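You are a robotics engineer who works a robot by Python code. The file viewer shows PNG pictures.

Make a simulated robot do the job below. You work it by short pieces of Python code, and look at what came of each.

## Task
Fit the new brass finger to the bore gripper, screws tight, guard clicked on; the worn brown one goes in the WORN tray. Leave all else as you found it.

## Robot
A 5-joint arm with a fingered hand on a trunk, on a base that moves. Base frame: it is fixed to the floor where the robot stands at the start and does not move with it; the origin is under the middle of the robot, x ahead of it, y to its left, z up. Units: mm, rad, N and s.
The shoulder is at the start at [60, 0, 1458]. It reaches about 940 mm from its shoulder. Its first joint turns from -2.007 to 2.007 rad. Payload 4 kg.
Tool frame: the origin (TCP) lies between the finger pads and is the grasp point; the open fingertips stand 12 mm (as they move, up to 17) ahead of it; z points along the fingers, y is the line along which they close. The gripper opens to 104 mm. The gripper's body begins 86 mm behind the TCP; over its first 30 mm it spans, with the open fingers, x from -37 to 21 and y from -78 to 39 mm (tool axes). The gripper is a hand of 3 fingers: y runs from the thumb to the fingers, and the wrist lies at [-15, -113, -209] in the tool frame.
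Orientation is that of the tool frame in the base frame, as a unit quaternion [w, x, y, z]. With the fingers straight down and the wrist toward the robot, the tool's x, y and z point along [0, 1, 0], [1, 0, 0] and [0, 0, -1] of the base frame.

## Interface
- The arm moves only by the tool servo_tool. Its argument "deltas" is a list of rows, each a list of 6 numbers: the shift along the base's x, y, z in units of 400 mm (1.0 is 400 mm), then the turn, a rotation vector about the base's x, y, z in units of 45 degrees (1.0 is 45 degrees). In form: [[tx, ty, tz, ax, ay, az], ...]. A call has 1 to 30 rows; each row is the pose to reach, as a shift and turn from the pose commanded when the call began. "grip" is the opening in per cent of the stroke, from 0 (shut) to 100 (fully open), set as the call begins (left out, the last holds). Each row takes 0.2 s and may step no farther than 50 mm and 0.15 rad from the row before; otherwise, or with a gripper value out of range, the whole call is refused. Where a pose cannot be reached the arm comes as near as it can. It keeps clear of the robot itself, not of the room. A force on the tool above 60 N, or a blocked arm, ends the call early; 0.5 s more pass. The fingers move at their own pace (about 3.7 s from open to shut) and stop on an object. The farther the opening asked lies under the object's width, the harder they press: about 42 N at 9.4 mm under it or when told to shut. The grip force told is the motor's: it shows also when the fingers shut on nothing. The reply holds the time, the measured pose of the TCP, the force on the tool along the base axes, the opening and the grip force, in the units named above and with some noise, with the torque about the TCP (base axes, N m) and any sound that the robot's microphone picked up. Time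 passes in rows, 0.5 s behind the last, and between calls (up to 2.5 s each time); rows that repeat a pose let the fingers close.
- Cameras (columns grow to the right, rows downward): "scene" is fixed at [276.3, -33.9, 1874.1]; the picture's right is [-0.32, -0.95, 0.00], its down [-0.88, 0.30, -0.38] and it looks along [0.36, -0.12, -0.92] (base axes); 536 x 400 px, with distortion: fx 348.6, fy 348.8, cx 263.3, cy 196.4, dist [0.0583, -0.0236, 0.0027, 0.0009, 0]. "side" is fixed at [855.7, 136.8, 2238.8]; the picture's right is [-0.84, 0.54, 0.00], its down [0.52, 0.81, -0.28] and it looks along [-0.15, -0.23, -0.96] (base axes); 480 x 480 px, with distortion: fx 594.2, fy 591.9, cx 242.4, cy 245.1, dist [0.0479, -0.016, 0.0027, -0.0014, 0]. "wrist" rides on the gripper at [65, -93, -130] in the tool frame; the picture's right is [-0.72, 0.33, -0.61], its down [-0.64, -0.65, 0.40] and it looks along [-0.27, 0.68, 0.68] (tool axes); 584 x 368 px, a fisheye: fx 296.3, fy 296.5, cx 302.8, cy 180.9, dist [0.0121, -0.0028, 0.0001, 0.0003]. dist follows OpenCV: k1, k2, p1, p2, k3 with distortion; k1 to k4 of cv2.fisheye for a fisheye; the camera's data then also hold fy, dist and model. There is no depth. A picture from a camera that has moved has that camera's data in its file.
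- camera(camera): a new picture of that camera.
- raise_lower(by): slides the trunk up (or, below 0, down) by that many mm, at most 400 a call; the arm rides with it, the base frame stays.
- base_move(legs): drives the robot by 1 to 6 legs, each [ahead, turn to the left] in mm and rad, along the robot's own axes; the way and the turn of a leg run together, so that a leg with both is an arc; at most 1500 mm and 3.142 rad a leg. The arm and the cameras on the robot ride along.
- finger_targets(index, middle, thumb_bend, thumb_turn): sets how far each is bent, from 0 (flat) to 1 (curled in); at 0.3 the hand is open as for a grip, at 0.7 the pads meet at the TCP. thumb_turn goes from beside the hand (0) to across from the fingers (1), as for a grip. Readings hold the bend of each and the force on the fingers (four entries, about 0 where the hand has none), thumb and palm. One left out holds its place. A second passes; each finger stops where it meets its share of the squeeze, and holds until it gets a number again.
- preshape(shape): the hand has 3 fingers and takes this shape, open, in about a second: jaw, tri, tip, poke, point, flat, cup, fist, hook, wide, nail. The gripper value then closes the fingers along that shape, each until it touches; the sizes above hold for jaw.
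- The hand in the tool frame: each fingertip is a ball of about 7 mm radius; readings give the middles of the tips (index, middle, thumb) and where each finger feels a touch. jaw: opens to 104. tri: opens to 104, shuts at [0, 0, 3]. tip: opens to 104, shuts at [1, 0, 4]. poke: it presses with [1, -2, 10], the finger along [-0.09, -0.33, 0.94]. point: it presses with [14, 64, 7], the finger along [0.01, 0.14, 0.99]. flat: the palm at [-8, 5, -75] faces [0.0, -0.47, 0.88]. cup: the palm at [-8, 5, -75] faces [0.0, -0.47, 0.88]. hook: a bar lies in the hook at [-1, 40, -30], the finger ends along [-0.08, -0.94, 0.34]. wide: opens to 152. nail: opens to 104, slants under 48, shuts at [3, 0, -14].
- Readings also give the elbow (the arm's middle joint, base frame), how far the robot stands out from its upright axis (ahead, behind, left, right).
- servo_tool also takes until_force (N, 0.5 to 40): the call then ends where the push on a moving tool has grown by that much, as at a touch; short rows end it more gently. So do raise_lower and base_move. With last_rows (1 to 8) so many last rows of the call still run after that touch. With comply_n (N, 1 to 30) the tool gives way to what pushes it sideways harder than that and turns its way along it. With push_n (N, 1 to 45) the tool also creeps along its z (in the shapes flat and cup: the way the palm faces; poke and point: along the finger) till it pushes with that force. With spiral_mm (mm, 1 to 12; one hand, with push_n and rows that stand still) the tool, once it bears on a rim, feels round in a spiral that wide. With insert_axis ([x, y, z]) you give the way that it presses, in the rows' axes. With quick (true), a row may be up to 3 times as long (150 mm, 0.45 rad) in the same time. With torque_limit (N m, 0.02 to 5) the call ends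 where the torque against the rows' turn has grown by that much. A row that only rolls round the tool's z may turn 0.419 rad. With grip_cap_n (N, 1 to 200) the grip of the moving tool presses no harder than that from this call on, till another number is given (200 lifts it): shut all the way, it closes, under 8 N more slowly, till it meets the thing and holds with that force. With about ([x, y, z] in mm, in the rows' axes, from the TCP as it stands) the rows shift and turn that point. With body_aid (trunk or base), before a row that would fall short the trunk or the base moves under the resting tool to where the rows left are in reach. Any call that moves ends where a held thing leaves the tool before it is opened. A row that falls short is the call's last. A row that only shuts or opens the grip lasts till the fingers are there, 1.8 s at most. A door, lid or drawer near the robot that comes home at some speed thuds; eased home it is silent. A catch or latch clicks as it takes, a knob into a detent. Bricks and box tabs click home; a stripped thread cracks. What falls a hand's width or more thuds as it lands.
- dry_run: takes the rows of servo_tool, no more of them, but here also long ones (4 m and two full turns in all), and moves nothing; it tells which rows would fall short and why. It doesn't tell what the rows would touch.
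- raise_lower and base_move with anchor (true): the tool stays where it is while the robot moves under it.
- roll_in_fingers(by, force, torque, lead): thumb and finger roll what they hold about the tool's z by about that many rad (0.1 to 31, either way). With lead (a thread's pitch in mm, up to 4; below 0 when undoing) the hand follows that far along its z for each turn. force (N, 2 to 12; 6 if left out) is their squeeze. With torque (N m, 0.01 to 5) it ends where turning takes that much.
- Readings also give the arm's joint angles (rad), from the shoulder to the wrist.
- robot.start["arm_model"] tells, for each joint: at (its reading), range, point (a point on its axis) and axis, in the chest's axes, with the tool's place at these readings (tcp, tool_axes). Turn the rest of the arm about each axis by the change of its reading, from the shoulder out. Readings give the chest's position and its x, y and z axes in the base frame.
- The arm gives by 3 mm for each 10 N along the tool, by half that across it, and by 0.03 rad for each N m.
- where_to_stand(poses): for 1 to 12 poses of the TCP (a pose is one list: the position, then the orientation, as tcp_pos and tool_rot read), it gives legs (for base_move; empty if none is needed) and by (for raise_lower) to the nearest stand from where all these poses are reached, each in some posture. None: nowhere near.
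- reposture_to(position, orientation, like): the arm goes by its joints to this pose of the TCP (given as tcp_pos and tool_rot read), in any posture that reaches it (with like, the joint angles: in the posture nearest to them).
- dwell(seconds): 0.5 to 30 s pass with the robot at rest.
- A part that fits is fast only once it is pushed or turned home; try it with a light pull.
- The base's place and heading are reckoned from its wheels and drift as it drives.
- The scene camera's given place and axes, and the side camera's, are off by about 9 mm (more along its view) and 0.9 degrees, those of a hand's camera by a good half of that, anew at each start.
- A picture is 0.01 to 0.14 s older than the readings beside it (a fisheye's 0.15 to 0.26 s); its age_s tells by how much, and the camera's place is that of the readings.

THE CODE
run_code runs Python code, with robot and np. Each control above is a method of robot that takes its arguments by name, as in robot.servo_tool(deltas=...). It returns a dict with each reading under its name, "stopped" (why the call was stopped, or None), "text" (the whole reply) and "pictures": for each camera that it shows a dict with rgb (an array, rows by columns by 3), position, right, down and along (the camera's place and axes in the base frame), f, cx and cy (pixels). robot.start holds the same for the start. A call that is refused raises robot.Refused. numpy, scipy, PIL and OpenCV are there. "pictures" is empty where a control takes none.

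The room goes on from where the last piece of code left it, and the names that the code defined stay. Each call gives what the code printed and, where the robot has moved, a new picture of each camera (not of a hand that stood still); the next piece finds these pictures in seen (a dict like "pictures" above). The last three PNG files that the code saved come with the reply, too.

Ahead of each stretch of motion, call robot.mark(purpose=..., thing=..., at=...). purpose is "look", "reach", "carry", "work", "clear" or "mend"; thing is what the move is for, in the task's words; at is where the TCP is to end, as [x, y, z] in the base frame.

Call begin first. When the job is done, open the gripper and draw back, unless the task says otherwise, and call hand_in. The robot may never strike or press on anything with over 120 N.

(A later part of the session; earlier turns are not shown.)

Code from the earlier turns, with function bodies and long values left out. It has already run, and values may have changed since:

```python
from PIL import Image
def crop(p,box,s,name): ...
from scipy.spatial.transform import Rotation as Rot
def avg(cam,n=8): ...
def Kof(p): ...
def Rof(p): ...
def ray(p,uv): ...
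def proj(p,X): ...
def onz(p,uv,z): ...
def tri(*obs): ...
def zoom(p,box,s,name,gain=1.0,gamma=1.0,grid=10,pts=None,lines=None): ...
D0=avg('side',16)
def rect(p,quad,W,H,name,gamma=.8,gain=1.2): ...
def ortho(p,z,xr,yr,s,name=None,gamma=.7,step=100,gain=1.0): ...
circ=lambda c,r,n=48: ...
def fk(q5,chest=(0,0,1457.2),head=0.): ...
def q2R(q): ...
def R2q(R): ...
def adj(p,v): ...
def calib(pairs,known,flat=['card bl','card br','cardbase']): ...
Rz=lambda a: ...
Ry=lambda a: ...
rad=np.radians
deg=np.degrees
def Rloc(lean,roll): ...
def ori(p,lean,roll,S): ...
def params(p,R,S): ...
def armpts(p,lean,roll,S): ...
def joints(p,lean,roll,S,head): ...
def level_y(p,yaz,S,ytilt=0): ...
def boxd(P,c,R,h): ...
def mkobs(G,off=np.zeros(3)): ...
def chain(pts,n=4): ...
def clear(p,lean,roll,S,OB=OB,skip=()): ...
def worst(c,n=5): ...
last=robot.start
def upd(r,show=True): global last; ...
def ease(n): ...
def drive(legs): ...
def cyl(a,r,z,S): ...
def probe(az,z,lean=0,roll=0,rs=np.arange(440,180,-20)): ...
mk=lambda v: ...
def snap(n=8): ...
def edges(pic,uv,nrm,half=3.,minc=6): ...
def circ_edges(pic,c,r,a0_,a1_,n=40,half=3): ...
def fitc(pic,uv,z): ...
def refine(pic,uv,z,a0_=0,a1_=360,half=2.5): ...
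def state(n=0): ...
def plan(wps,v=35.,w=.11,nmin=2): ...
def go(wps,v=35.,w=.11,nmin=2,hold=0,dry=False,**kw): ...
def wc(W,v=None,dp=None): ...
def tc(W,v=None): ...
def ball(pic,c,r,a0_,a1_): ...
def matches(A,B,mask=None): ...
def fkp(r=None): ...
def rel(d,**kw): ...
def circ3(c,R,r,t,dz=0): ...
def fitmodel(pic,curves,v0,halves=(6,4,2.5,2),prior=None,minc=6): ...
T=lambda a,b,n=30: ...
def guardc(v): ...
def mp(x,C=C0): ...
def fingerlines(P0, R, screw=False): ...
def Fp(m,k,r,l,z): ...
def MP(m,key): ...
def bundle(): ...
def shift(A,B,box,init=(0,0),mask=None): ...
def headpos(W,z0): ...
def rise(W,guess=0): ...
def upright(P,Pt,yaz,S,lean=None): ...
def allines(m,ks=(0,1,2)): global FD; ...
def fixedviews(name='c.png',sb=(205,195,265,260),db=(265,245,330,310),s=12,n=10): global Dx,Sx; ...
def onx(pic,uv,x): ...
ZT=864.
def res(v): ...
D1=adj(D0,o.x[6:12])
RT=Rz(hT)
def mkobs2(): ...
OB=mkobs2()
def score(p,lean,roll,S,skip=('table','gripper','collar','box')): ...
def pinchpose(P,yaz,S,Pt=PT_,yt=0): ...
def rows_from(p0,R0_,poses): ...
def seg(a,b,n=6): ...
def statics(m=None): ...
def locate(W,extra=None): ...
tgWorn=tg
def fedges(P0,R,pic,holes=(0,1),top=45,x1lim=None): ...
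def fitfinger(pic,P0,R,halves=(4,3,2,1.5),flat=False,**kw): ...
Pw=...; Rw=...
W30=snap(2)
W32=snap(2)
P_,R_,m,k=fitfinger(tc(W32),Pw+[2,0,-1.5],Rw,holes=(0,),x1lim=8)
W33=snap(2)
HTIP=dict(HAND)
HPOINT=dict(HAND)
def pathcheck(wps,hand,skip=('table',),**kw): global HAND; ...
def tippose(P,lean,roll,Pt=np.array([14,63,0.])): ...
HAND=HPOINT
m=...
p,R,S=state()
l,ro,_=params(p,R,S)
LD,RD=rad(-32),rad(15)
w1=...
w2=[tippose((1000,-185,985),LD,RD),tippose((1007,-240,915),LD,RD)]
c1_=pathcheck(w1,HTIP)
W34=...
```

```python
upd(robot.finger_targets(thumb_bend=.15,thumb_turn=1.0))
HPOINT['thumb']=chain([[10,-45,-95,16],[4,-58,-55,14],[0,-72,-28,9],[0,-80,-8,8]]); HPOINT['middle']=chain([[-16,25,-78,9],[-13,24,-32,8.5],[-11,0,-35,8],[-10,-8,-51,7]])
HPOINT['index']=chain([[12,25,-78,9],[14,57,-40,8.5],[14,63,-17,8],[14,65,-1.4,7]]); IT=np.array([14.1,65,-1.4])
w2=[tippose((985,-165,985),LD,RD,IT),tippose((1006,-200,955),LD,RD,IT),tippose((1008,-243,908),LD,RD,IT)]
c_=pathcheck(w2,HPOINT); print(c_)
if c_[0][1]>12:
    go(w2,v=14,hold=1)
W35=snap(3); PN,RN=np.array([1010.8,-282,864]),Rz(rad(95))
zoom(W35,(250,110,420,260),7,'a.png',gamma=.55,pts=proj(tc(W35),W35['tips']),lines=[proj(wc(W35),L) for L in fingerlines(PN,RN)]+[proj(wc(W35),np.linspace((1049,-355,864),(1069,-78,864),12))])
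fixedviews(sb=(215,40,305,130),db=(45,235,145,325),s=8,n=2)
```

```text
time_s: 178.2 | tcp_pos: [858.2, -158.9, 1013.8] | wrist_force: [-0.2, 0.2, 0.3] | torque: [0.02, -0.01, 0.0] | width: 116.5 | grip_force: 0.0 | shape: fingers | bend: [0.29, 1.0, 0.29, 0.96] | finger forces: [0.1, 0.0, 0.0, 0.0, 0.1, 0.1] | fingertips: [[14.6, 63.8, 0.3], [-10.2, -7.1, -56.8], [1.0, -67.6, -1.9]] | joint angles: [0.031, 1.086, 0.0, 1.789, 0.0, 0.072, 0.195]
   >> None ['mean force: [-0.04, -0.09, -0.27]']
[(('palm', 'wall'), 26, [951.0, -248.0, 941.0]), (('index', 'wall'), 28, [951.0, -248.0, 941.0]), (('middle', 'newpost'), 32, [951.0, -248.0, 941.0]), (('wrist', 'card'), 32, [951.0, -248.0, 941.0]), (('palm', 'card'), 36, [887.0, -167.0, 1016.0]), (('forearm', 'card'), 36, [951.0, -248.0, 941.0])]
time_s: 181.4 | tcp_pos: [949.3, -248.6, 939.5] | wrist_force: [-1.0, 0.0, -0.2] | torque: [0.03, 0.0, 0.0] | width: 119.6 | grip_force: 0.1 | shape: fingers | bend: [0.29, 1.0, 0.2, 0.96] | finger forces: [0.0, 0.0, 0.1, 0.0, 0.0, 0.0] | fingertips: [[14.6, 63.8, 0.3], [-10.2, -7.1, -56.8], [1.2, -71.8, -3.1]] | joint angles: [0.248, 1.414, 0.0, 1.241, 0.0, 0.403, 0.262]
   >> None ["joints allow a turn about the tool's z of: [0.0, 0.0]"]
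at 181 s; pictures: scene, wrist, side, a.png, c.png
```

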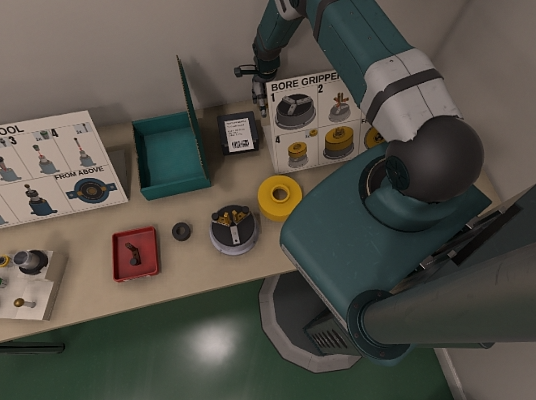

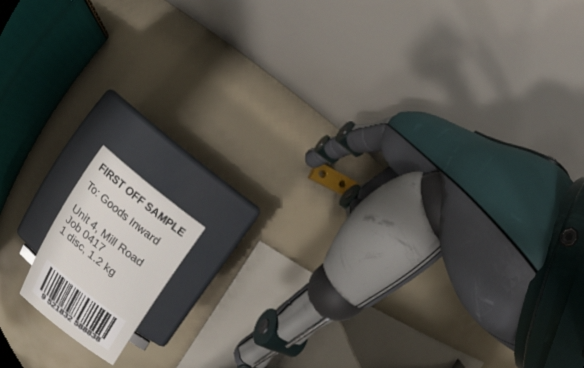

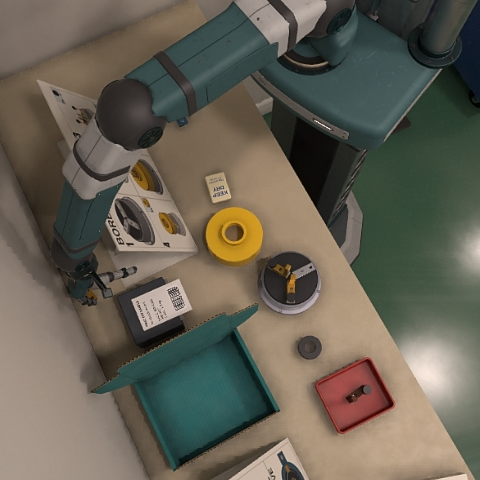

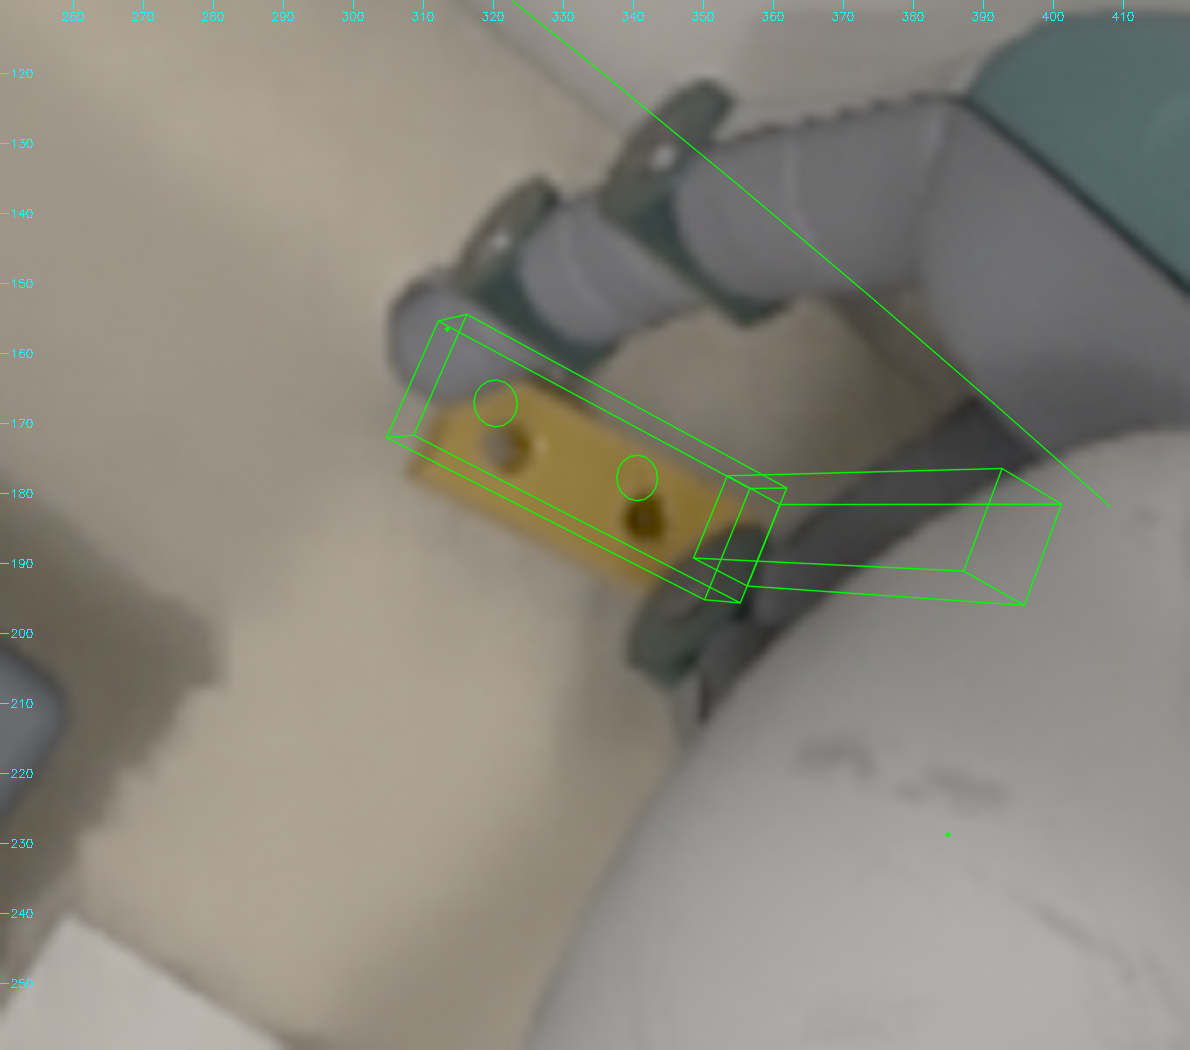

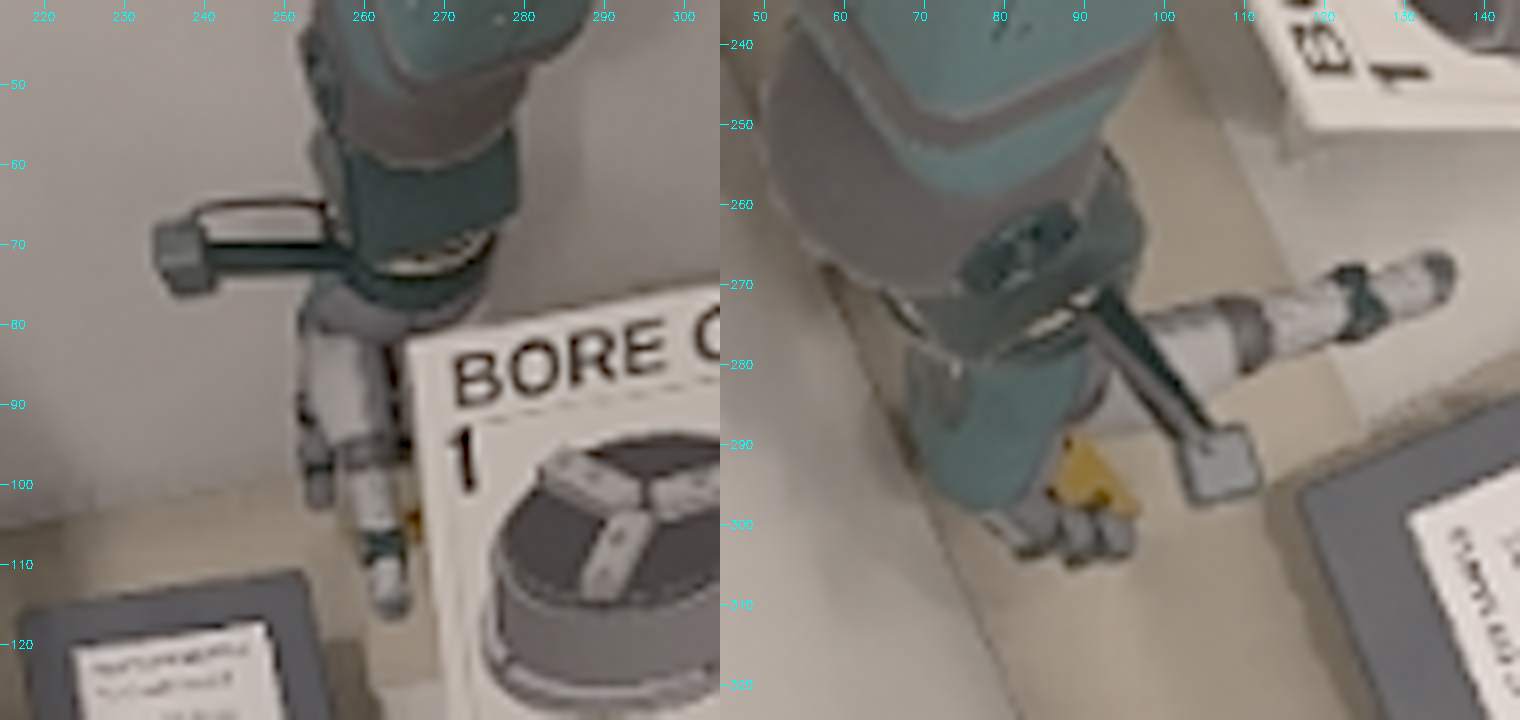

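```python
c=wc(W35); hs=onz(c,[(321.8,173.5),(341.8,183.5)],ZT+9.5); print(hs,np.linalg.norm(hs[0]-hs[1]),deg(np.arctan2(*(hs[0]-hs[1])[1::-1])))
print('wall',onz(c,[(316,110),(338,128),(230,46),(170,3)],ZT)); print('case',onz(c,[(259.5,211),(110,89)],936)); print('label',onz(c,[(104,145),(205,227)],938),'cardbase',onz(c,(260,240.5),867))
IT=np.array([14.4,64.3,-.5]); print('tip now',W35['p']+W35['R']@IT)
OB={k:(v[0]+([-3,-2,0] if k not in('gripper','collar') else 0),v[1],v[2]) for k,v in OB.items()}
HPOINT['thumb']=chain([[10,-45,-95,16],[4,-55,-55,14],[0,-68,-25,9],[1,-74,-4,8]])
from scipy.interpolate import PchipInterpolator
h0=hs[0]
ky=np.array([h0[1],-235,-205,-175,-155,-138,-124]); KV=np.array([[h0[0],-32,15],[1012,-30,10],[1021,-28,0],[1026,-27,-8],[1023,-29,-15],[1013,-33,-25],[999,-37,-35]])
fI=PchipInterpolator(ky,KV); ys=np.linspace(ky[0],ky[-1],40); rear=h0[:2]+(hs[1]-hs[0])[:2]/np.linalg.norm((hs[1]-hs[0])[:2])*36.3
HAND=HPOINT; S=state()[2]; dragw=[]
for i,y in enumerate(ys):
    x,l,ro=fI(y); hh=np.array([x,y]); d=(hh-rear)/np.linalg.norm(hh-rear); rear=hh-d*36.3; an=np.arctan2(d[1],d[0])
    OB['newpost']=(np.r_[rear,898.],Rz(an),np.array([4.3,5.7,33.7]))
    t=tippose((x,y,879.5),rad(l),rad(ro),IT); dragw.append(t)
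    if i%3==0: print(hh.round(),rear.round(),round(deg(an)),worst(score(*t,S)[1],3))
```

```text
[[1005.065 -265.136  873.5  ]
 [1007.162 -285.527  873.5  ]] 20.498243009884003 95.87175471982165
wall [[1053.162 -235.88   864.   ]
 [1051.022 -261.686  864.   ]
 [1059.505 -142.003  864.   ]
 [1066.253  -71.17   864.   ]]
case [[ 952.326 -221.049  936.   ]
 [ 967.338 -109.544  936.   ]]
label [[ 939.391 -125.745  938.   ]
 [ 929.708 -198.12   938.   ]] cardbase [ 931.918 -248.031  867.   ]
tip now [1005.555 -242.755  905.686]
[1005. -265.] [1009. -301.] 96 [(('middle', 'newpost'), 8), (('index', 'newpost'), 18), (('palm', 'newpost'), 21)]
[1007. -254.] [1008. -291.] 91 [(('middle', 'newpost'), 5), (('index', 'newpost'), 20), (('palm', 'newpost'), 21)]
[1010. -243.] [1008. -280.] 88 [(('middle', 'newpost'), 2), (('forearm', 'card'), 20), (('palm', 'newpost'), 21)]
[1013. -233.] [1009. -269.] 85 [(('middle', 'newpost'), 0), (('forearm', 'card'), 20), (('palm', 'wall'), 21)]
[1016. -222.] [1011. -258.] 81 [(('middle', 'newpost'), -3), (('palm', 'wall'), 17), (('index', 'wall'), 19)]
[1020. -211.] [1013. -247.] 79 [(('middle', 'newpost'), -4), (('palm', 'wall'), 14), (('index', 'wall'), 18)]
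[1022. -200.] [1015. -236.] 79 [(('middle', 'newpost'), -5), (('palm', 'wall'), 11), (('thumb', 'printer'), 15)]
[1024. -189.] [1017. -225.] 78 [(('middle', 'newpost'), -6), (('palm', 'wall'), 9), (('thumb', 'printer'), 11)]
[1026. -178.] [1019. -214.] 79 [(('middle', 'newpost'), -8), (('thumb', 'printer'), 7), (('palm', 'wall'), 7)]
[1025. -167.] [1021. -203.] 83 [(('middle', 'newpost'), -8), (('thumb', 'printer'), 5), (('palm', 'wall'), 7)]
[1023. -157.] [1022. -193.] 87 [(('middle', 'newpost'), -9), (('thumb', 'printer'), 6), (('palm', 'wall'), 6)]
[1019. -146.] [1021. -182.] 94 [(('middle', 'newpost'), -8), (('palm', 'wall'), 7), (('thumb', 'printer'), 10)]
[1010. -135.] [1019. -170.] 104 [(('middle', 'newpost'), -7), (('forearm', 'wall'), 8), (('palm', 'wall'), 10)]
[ 999. -124.] [1014. -157.] 115 [(('middle', 'newpost'), -7), (('forearm', 'wall'), 1), (('wrist', 'wall'), 11)]
at 181 s; pictures: none, as the robot has not moved
```

```python
upd(robot.finger_targets(index=.25,middle=.25))
upd(robot.dwell(seconds=1.0))
W36=snap(2); print(W36['p']+W36['tips']@W36['R'].T)
zoom(W36,(250,90,420,240),7,'a.png',gamma=.55,pts=proj(tc(W36),W36['tips']))
```

```text
time_s: 182.7 | tcp_pos: [949.4, -248.4, 939.8] | wrist_force: [0.0, 0.0, -0.6] | torque: [-0.02, -0.02, 0.02] | width: 120.7 | grip_force: 0.1 | shape: fingers | bend: [0.26, 0.74, 0.2, 0.96] | finger forces: [0.0, 0.0, 0.0, 0.1, 0.1, 0.0] | fingertips: [[6.1, 63.6, 0.4], [-9.9, 13.3, -17.8], [1.2, -71.8, -3.1]] | joint angles: [0.248, 1.412, 0.0, 1.243, 0.0, 0.401, 0.26]
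   >> None ['mean force: [0.25, -0.26, 0.09]']
time_s: 183.7 | tcp_pos: [949.4, -248.4, 939.8] | wrist_force: [-0.4, -0.1, -0.6] | torque: [-0.01, 0.03, 0.02] | width: 120.6 | grip_force: 0.1 | shape: fingers | bend: [0.26, 0.37, 0.16, 0.96] | finger forces: [0.0, 0.0, 0.1, 0.0, 0.0, 0.0] | fingertips: [[6.1, 63.6, 0.4], [-10.8, 51.3, -0.5], [0.0, -71.2, -3.5]] | joint angles: [0.248, 1.412, 0.0, 1.243, 0.0, 0.401, 0.26]
   >> None ['mean force: [-0.12, 0.12, 0.01]']
[[1003.37  -250.627  905.673]
 [ 990.726 -265.779  912.621]
 [ 891.722 -239.505  980.737]]
at 184 s; pictures: scene, wrist, side, a.png
```

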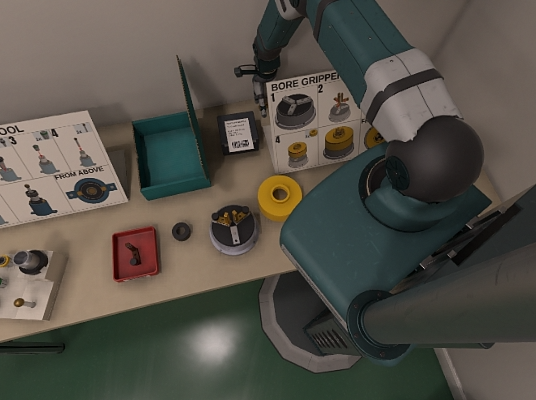

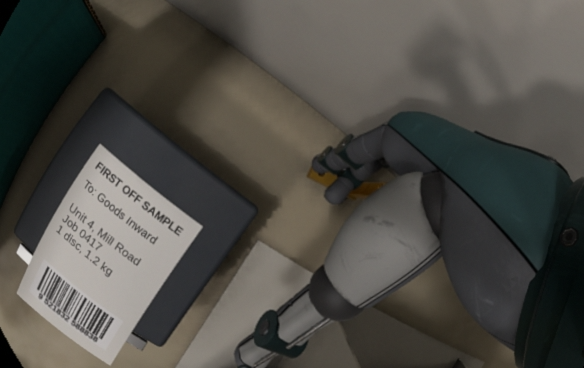

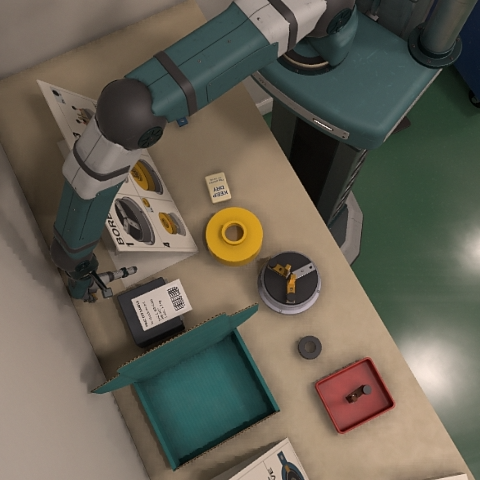

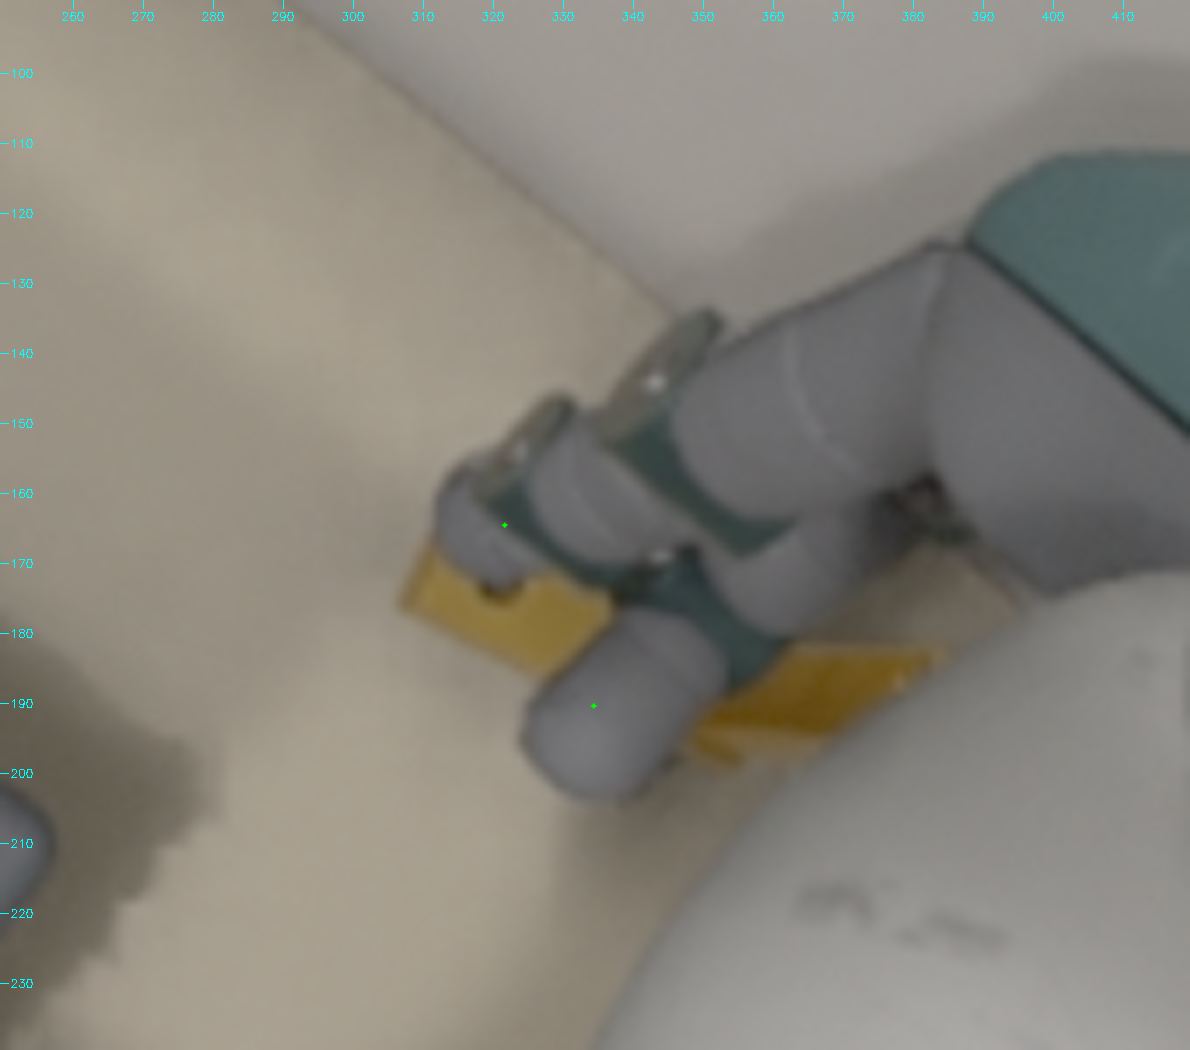

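```python
IT=np.array([6.1,63.6,.4])
H2=dict(HPOINT); H2['index']=chain([[10,25,-78,9],[8,55,-40,9],[7,62,-17,8],[6.1,63.6,.4,7]]); H2['middle']=chain([[-16,25,-78,9],[-13.5,55,-40,9],[-12,62,-17,8],[-10.8,64,1,7]])
def tipyaw(P,lean,yaw):
    roll=0.
    for i in range(8):
        t=tippose(P,lean,roll,IT); R=ori(*t,state()[2])[0]; roll+=np.arctan2(R[1,0],R[0,0])-yaw
    return t
HAND=H2; S=state()[2]; a0n=rad(95.9); post0=h0[:2]-36.3*np.array([np.cos(a0n),np.sin(a0n)]); post1=np.array([1017,-138.]); a1n=rad(133)
def dragpose(s,z=880):
    po=post0+(post1-post0)*s; u=np.clip((s-.45)/.55,0,1); u=u*u*(3-2*u); an=a0n+(a1n-a0n)*u
    return tipyaw(np.r_[po+37*np.array([np.cos(an),np.sin(an)]),z],rad(-31.5+1*u),an),po,an
for s in np.linspace(0,1,9):
    t,po,an=dragpose(s); OB['newpost']=(np.r_[po,898.],Rz(an),np.array([4.3,5.7,33.7])); m,c,R,az,D=score(*t,S); print(po.round(),round(deg(an)),deg(t[2]).round(),'dz',(17*R[2,0]).round(2),worst(c,4))
HAND=HTIP; t=pinchpose(np.r_[post1,ZT+56],a1n-np.pi/2,S); print('pick',t,worst(score(*t,S,skip=('table','newpost'))[1],4),'seat',tgWorn[1:])
go([dragpose(0,900)[0],dragpose(0,886)[0]],v=5,until_force=2,hold=1)
W37=snap(2); print(W37['p']+W37['tips']@W37['R'].T)
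PN,RN=np.r_[hs[1][:2],ZT],Rz(a0n)
zoom(W37,(270,110,400,220),9,'a.png',gamma=.55,pts=proj(tc(W37),W37['tips']),lines=[proj(wc(W37),L) for L in fingerlines(PN,RN)])
```

```text
[1009. -301.] 96 -2.0 dz -0.07 [(('middle', 'newpost'), 5), (('palm', 'wall'), 19), (('middle', 'wall'), 22), (('palm', 'newpost'), 25)]
[1010. -281.] 96 -0.0 dz -0.01 [(('middle', 'newpost'), 5), (('palm', 'wall'), 20), (('middle', 'wall'), 23), (('palm', 'newpost'), 25)]
[1011. -260.] 96 2.0 dz 0.05 [(('middle', 'newpost'), 5), (('palm', 'wall'), 21), (('middle', 'wall'), 24), (('palm', 'newpost'), 24)]
[1012. -240.] 96 4.0 dz 0.11 [(('middle', 'newpost'), 5), (('thumb', 'printer'), 12), (('palm', 'wall'), 21), (('middle', 'wall'), 24)]
[1013. -220.] 97 5.0 dz 0.14 [(('middle', 'newpost'), 5), (('thumb', 'printer'), 11), (('thumb', 'label'), 11), (('palm', 'wall'), 22)]
[1014. -199.] 105 -2.0 dz -0.05 [(('middle', 'newpost'), 5), (('thumb', 'label'), 9), (('thumb', 'printer'), 10), (('palm', 'newpost'), 25)]
[1015. -179.] 117 -12.0 dz -0.38 [(('middle', 'newpost'), 6), (('thumb', 'printer'), 10), (('thumb', 'label'), 10), (('palm', 'newpost'), 26)]
[1016. -158.] 128 -22.0 dz -0.7 [(('middle', 'newpost'), 7), (('thumb', 'printer'), 10), (('thumb', 'label'), 10), (('index', 'printer'), 22)]
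[1017. -138.] 133 -25.0 dz -0.82 [(('middle', 'newpost'), 7), (('thumb', 'label'), 9), (('thumb', 'printer'), 10), (('index', 'printer'), 18)]
pick (array([1016.668, -136.911,  923.568]), np.float64(0.08086729513170558), np.float64(-0.5591015594324855)) [(('thumb', 'printer'), 16), (('middle', 'wall'), 21), (('forearm', 'card'), 23), (('index', 'wall'), 24)] seat (np.float64(0.08010892086905269), np.float64(-0.5566535777914571))
time_s: 185.9 | tcp_pos: [953.7, -276.2, 921.2] | wrist_force: [0.7, 0.0, 0.1] | torque: [-0.02, -0.01, 0.02] | width: 120.7 | grip_force: 0.1 | shape: fingers | bend: [0.26, 0.25, 0.15, 0.96] | finger forces: [0.0, 0.0, 0.0, 0.0, 0.0, 0.0] | fingertips: [[6.1, 63.6, 0.4], [-11.9, 68.4, 2.3], [0.0, -71.2, -3.5]] | joint angles: [0.281, 1.477, 0.0, 1.169, 0.0, 0.4, -0.044]
   >> None ["joints allow a turn about the tool's z of: [0.0, 0.0]"]
[[1006.829 -264.749  887.606]
 [1011.762 -282.355  883.565]
 [ 895.107 -282.051  961.378]]
at 186 s; pictures: scene, wrist, side, a.png
```

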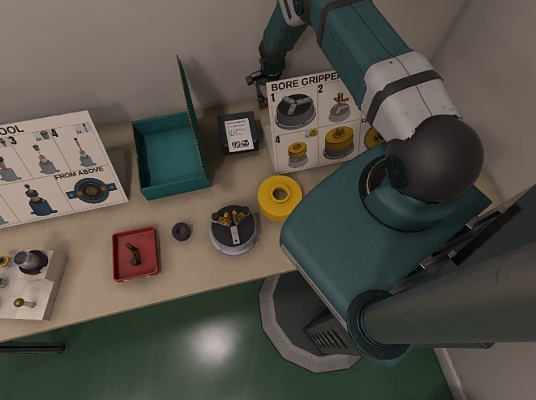

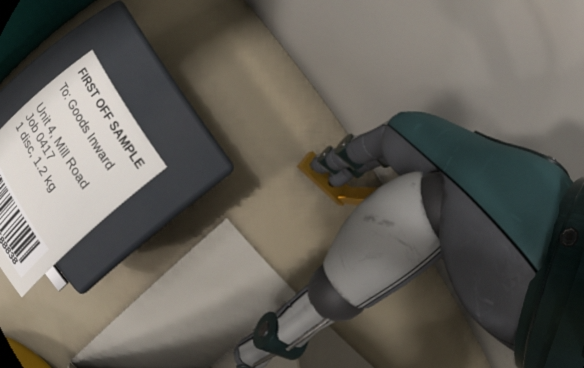

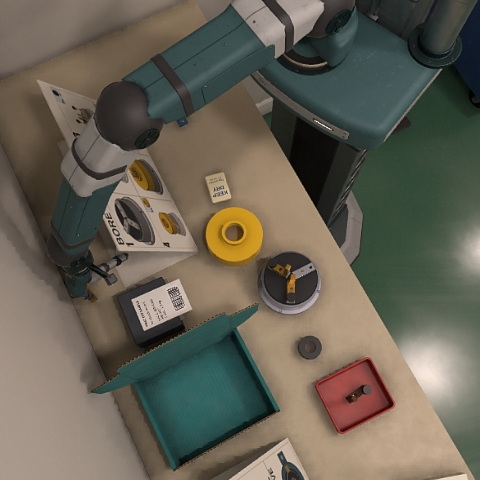

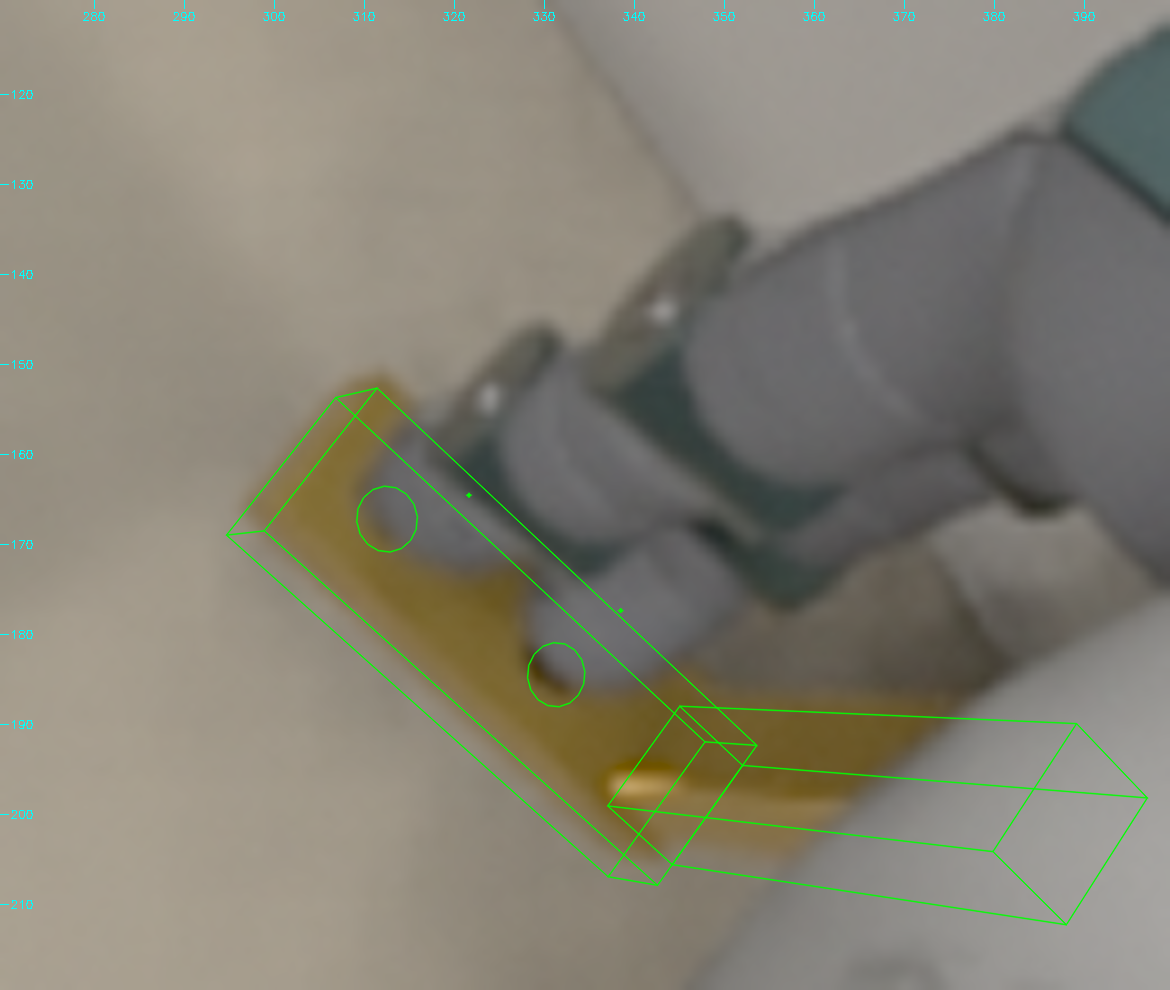

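```python
upd(robot.finger_targets(middle=.277,thumb_bend=.05))
rel([0,0,-13],v=1.5,until_force=3.5)
upd(robot.dwell(seconds=.5))
W38=snap(2); print(W38['p']+W38['tips']@W38['R'].T)
zoom(W38,(270,110,400,220),9,'a.png',gamma=.55,pts=proj(tc(W38),W38['tips']),lines=[proj(wc(W38),L) for L in fingerlines(PN,RN)])
```

```text
time_s: 186.8 | tcp_pos: [953.6, -276.1, 921.5] | wrist_force: [-0.2, 0.6, 0.3] | torque: [-0.01, 0.01, -0.01] | width: 125.8 | grip_force: 0.1 | shape: fingers | bend: [0.26, 0.27, 0.0, 0.95] | finger forces: [0.0, 0.1, 0.1, 0.0, 0.0, 0.1] | fingertips: [[6.1, 63.6, 0.4], [-11.0, 65.3, 4.3], [2.7, -76.9, -6.2]] | joint angles: [0.281, 1.475, 0.0, 1.171, 0.0, 0.4, -0.044]
   >> None ['mean force: [-0.14, 0.14, -0.15]']
time_s: 188.8 | tcp_pos: [952.9, -273.7, 915.1] | wrist_force: [0.3, 0.0, 1.6] | torque: [0.04, 0.0, -0.01] | width: 125.9 | grip_force: 0.8 | shape: fingers | bend: [0.26, 0.27, 0.0, 0.95] | finger forces: [0.0, 1.2, 0.1, 0.0, 0.0, 0.0] | fingertips: [[6.1, 63.6, 0.4], [-11.9, 65.3, 3.4], [2.7, -76.9, -6.2]] | joint angles: [0.281, 1.494, 0.0, 1.15, 0.0, 0.396, -0.042]
   >> stopped in row 7: the force on the tool changed by as much as was asked; the commanded pose now lies on the row's line, as far along as the tool got ['touch: [-, [-8.1, 69.6, 10.6], -]', "joints allow a turn about the tool's z of: [0.0, 0.0]", "stopped in row 7: the force on the tool changed by as much as was asked; the commanded pose now lies on the row's line, as far along as the tool got"]
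STOP stopped in row 7: the force on the tool changed by as much as was asked; the commanded pose now lies on the row's line, as far along as the tool got
time_s: 189.3 | tcp_pos: [953.9, -276.2, 913.8] | wrist_force: [-0.1, -0.7, 0.3] | torque: [-0.03, -0.06, -0.04] | width: 125.9 | grip_force: 0.6 | shape: fingers | bend: [0.26, 0.27, 0.0, 0.95] | finger forces: [0.0, 0.5, 0.0, 0.0, 0.1, 0.0] | fingertips: [[6.1, 63.6, 0.4], [-9.8, 64.2, 3.4], [2.7, -76.9, -6.2]] | joint angles: [0.281, 1.494, 0.0, 1.155, 0.0, 0.393, -0.044]
   >> None ['mean force: [0.47, -0.47, 1.98]', 'touch: [-, [-10.1, 66.7, 11.2], -]']
[[1007.207 -264.652  880.522]
 [1007.828 -280.588  877.72 ]
 [ 891.338 -279.811  958.88 ]]
at 189 s; pictures: scene, wrist, side, a.png
```

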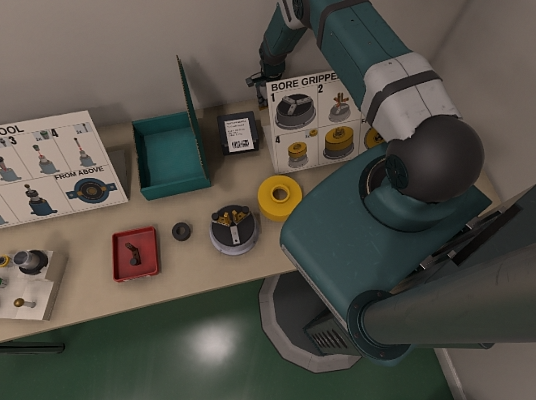

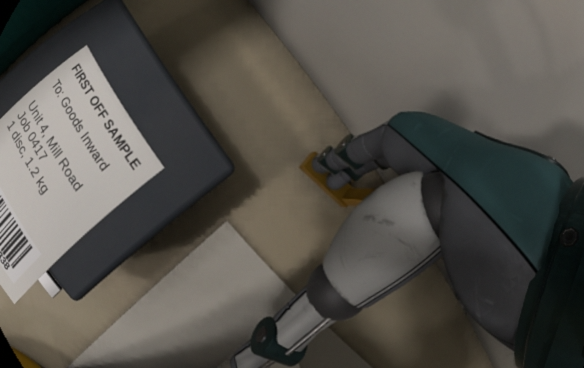

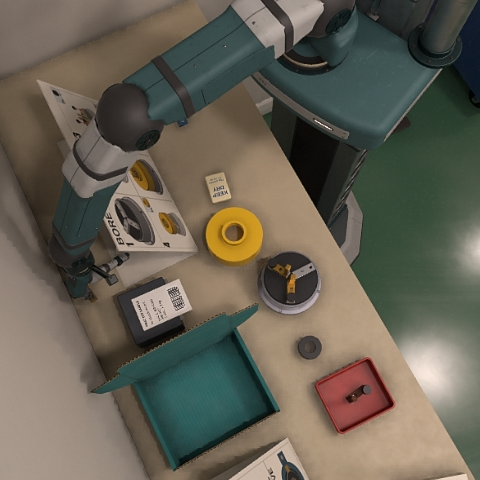

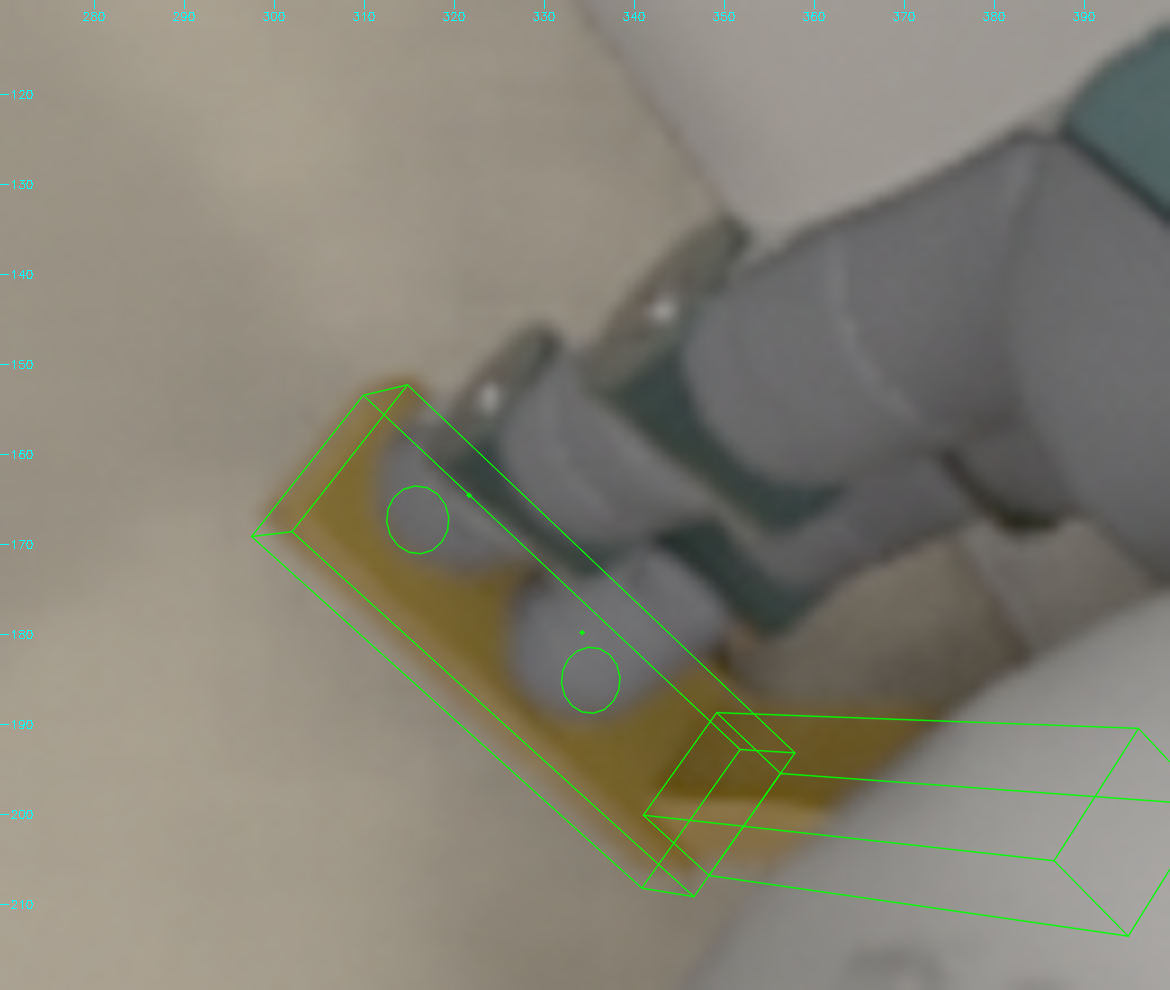

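```python
off=np.array(last['tcp_pos'])-dragpose(0)[0][0]; print(off)
def dw(a,b,n): return [(dragpose(s)[0][0]+off,*dragpose(s)[0][1:]) for s in np.linspace(a,b,n+1)[1:]]
robot.mark(purpose='work',thing='new brass finger',at=[float(x) for x in dragpose(1)[0][0]])
try:
    go(dw(0,.25,3),v=4,push_n=5,insert_axis=[0,0,-1])
except robot.Refused as e: print('refused',e)
W39=snap(2); print(W39['p']+W39['tips']@W39['R'].T)
Pn_t,Rn_t=W38['R'].T@(PN-W38['p']),W38['R'].T@RN
zoom(W39,(270,110,400,220),9,'a.png',gamma=.55,pts=proj(tc(W39),W39['tips']),lines=[proj(tc(W39),L) for L in fingerlines(Pn_t,Rn_t)])
```

```text
[ 2.024 -0.273  0.2  ]
time_s: 191.9 | tcp_pos: [955.4, -235.0, 913.0] | wrist_force: [-0.1, 0.1, 0.1] | torque: [0.0, 0.0, 0.01] | width: 125.9 | grip_force: 0.0 | shape: fingers | bend: [0.26, 0.29, 0.0, 0.95] | finger forces: [0.1, 0.1, 0.0, 0.1, 0.1, 0.0] | fingertips: [[6.1, 63.6, 0.4], [-16.8, 59.6, 5.0], [2.7, -76.9, -6.2]] | joint angles: [0.209, 1.517, 0.0, 1.105, 0.0, 0.424, 0.031]
   >> None ["joints allow a turn about the tool's z of: [0.0, 0.0]"]
[[1008.409 -223.463  879.247]
 [1004.874 -246.817  877.334]
 [ 893.305 -238.648  958.719]]
at 192 s; pictures: scene, wrist, side, a.png
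```

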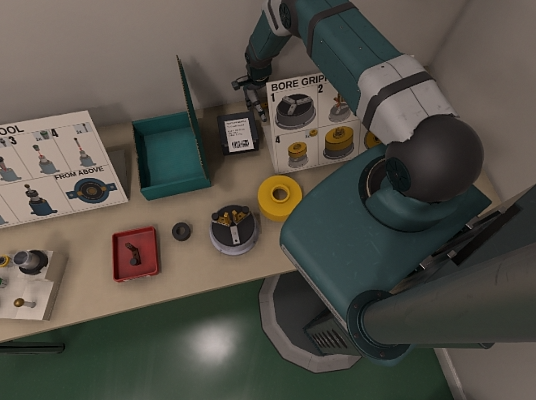

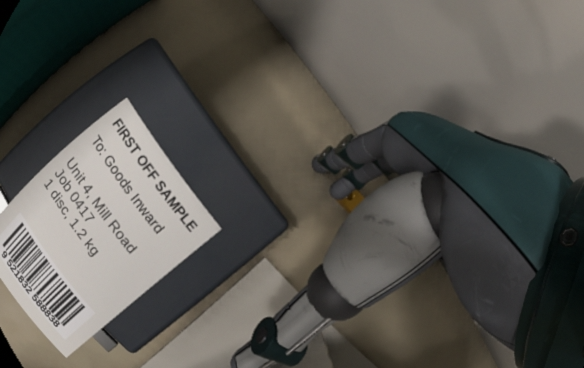

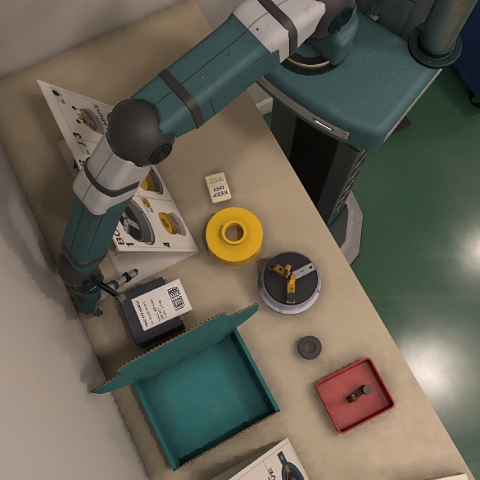

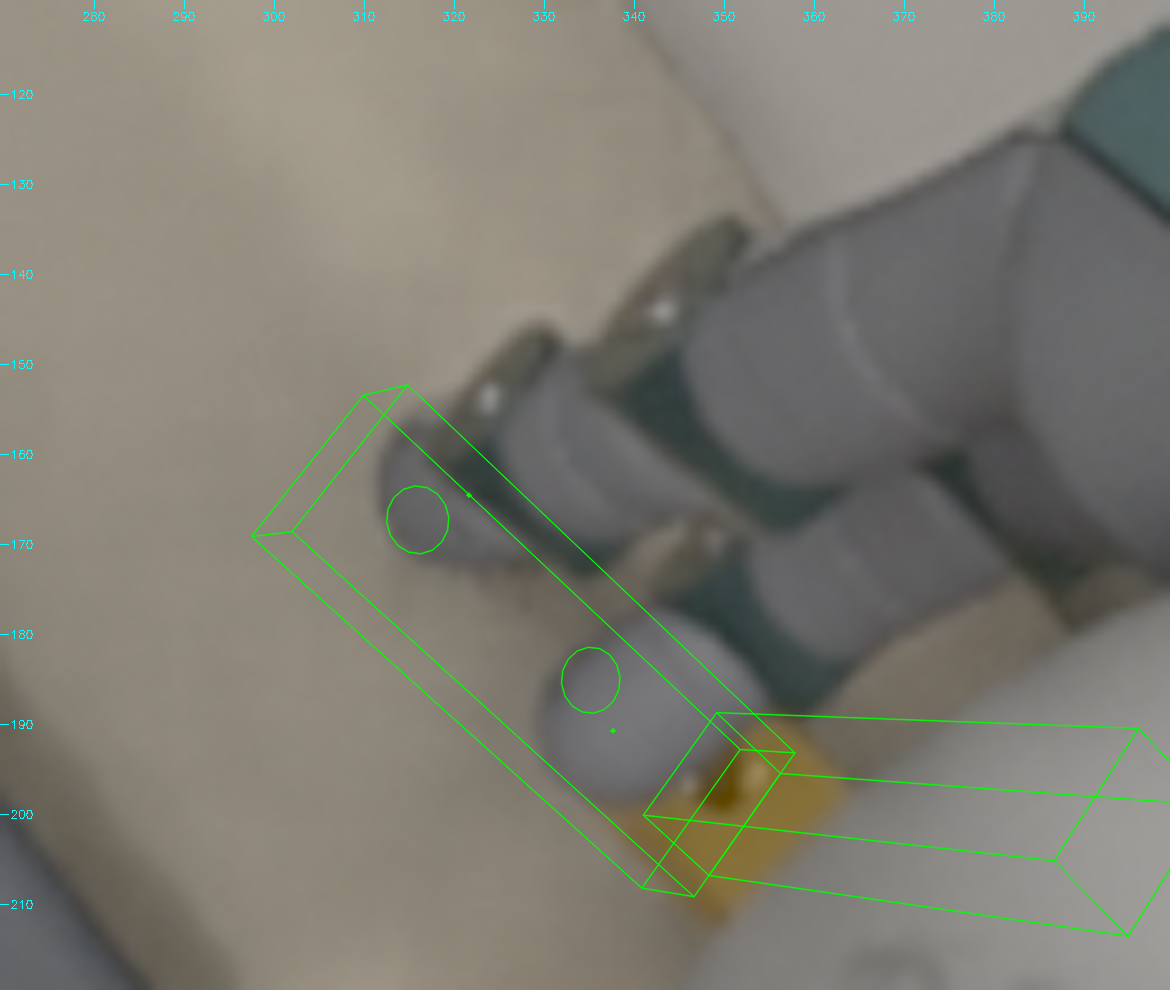

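```python
print('hole now',onz(wc(W39),(350,196.5),ZT+9.5))
H3=dict(H2); H3['index']=chain([[10,25,-78,9],[8,68,-49,9],[7,87,-35,8],[6,100,-26,7]]); H3['middle']=chain([[-16,25,-78,9],[-14,68,-49,9],[-13,87,-35,8],[-12,101,-25,7]])
H3['thumb']=chain([[10,-45,-95,16],[4,-42,-55,14],[0,-38,-18,9],[0,-31,3,8]])
OB['strut']=(np.array([870,-455,980.]),RT,np.array([50,25,116.]))
IT=np.array([-3,100.5,-25.5]); HAND=H3; S=state()[2]
def mkpath(post0,kn_s,kn_a):
    fa=PchipInterpolator(kn_s,rad(np.array(kn_a))); ss=np.arange(0,kn_s[-1]+.1,1.); an=fa(ss); U=np.c_[np.cos(an),np.sin(an)]
    cof=post0+11*U[0]+np.vstack([[0,0],np.cumsum(U[:-1],0)]); return cof-11*U,an
PO,AN=mkpath(post0,[0,35,115,190],[95.9,82,84,122])
def pushpose(po,an,lean,gap=0,z=0):
    t=tipyaw(np.r_[po-(11+gap)*np.array([np.cos(an),np.sin(an)]),ZT+10+z],lean,an+np.pi/2); return t
def tipyaw(P,lean,yaw):
    roll=-1.4
    for i in range(10):
        t=tippose(P,lean,roll,IT); R=ori(*t,state()[2])[0]; roll+=(np.arctan2(R[1,0],R[0,0])-yaw+np.pi)%(2*np.pi)-np.pi
    return t
for i,gap in [(0,10)]+[(i,0) for i in range(0,191,19)]:
    OB['newpost']=(np.r_[PO[i],915.],Rz(AN[i]),np.array([4.3,5.7,17])); out=[]
    for lean in (-30,-27,-24,-21,-18,-15):
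        t=pushpose(PO[i],AN[i],rad(lean),gap); m,c,R,az,D=score(*t,S,skip=('table','newpost')); out.append((lean,round(m),worst(c,1)[0][0]))
    b=max(out,key=lambda x:x[1]); print(PO[i].round(),round(deg(AN[i])),[o[1] for o in out],b)
HAND=HTIP
for i in (160,175,190):
    for yt in (0,5):
        t=pinchpose(np.r_[PO[i],ZT+56],AN[i]-np.pi/2,S,yt=rad(yt)); print('pick',PO[i].round(),round(deg(AN[i])),yt,deg(t[2]).round(),worst(score(*t,S,skip=('table','newpost'))[1],4))
```

```text
hole now [1010.605 -259.207  873.5  ]
[1009. -301.] 96 [-2, -1, -1, -1, 0, -7] (-18, 0, ('cam', 'strut'))
[1009. -301.] 96 [0, 8, 8, 8, 5, -9] (-27, 8, ('cam', 'strut'))
[1007. -282.] 86 [16, 19, 13, 5, -10, -24] (-27, 19, ('cam', 'card'))
[1008. -263.] 82 [20, 14, 9, 0, -14, -29] (-30, 20, ('cam', 'card'))
[1011. -245.] 82 [20, 16, 10, 1, -13, -27] (-30, 20, ('forearm', 'wall'))
[1013. -226.] 83 [18, 17, 12, 3, -11, -25] (-30, 18, ('forearm', 'wall'))
[1016. -207.] 83 [16, 19, 15, 4, -9, -23] (-27, 19, ('cam', 'card'))
[1018. -188.] 84 [14, 22, 16, 5, -7, -21] (-27, 22, ('cam', 'card'))
[1020. -169.] 88 [9, 22, 20, 9, -2, -15] (-27, 22, ('wrist', 'wall'))
[1022. -150.] 96 [-2, 12, 22, 18, 6, -6] (-24, 22, ('wrist', 'wall'))
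[1020. -131.] 108 [-12, -3, 0, 3, 6, 9] (-15, 9, ('forearm', 'card'))
[1014. -113.] 122 [-27, -24, -20, -17, -13, -9] (-15, -9, ('thumb', 'wall'))
pick [1021. -142.] 101 0 5.0 [(('index', 'wall'), -5), (('palm', 'wall'), -2), (('middle', 'wall'), 3), (('forearm', 'card'), 9)]
pick [1021. -142.] 101 5 5.0 [(('index', 'wall'), -1), (('forearm', 'card'), -1), (('palm', 'wall'), 5), (('middle', 'wall'), 7)]
pick [1019. -127.] 111 0 -5.0 [(('index', 'wall'), 3), (('palm', 'wall'), 3), (('middle', 'wall'), 8), (('thumb', 'printer'), 19)]
pick [1019. -127.] 111 5 -5.0 [(('index', 'wall'), 6), (('palm', 'wall'), 11), (('middle', 'wall'), 11), (('thumb', 'printer'), 16)]
pick [1014. -113.] 122 0 -16.0 [(('thumb', 'printer'), 13), (('palm', 'wall'), 16), (('index', 'wall'), 17), (('middle', 'wall'), 17)]
pick [1014. -113.] 122 5 -16.0 [(('thumb', 'printer'), 10), (('index', 'wall'), 20), (('middle', 'wall'), 21), (('palm', 'wall'), 23)]
at 192 s; pictures: none, as the robot has not moved
```

```python
a=zoom(W35,(330,250,540,368),4,None,gamma=.45,grid=20); b=zoom(W34,(330,250,540,368),4,None,gamma=.45,grid=20); Image.fromarray(np.vstack([a,b])).save('a.png')
zoom(D0,(40,120,140,300),5,'b.png',gamma=.5,grid=20)
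print(onz(wc(W35),(470,361),867),onz(D1,[(74,165),(58,141)],867))
h1=onz(wc(W39),(350,196.5),ZT+9.5); e=onz(wc(W39),[(337.5,200),(349,212)],ZT); print(e,deg(np.arctan2(*(e[0]-e[1])[1::-1])))
```

```text
[ 894.614 -611.004  867.   ] [[ 891.812 -582.455  867.   ]
 [ 895.562 -661.248  867.   ]]
[[1004.125 -257.133  864.   ]
 [1004.575 -271.744  864.   ]] 91.76433161955192
at 192 s; pictures: a.png, b.png
```

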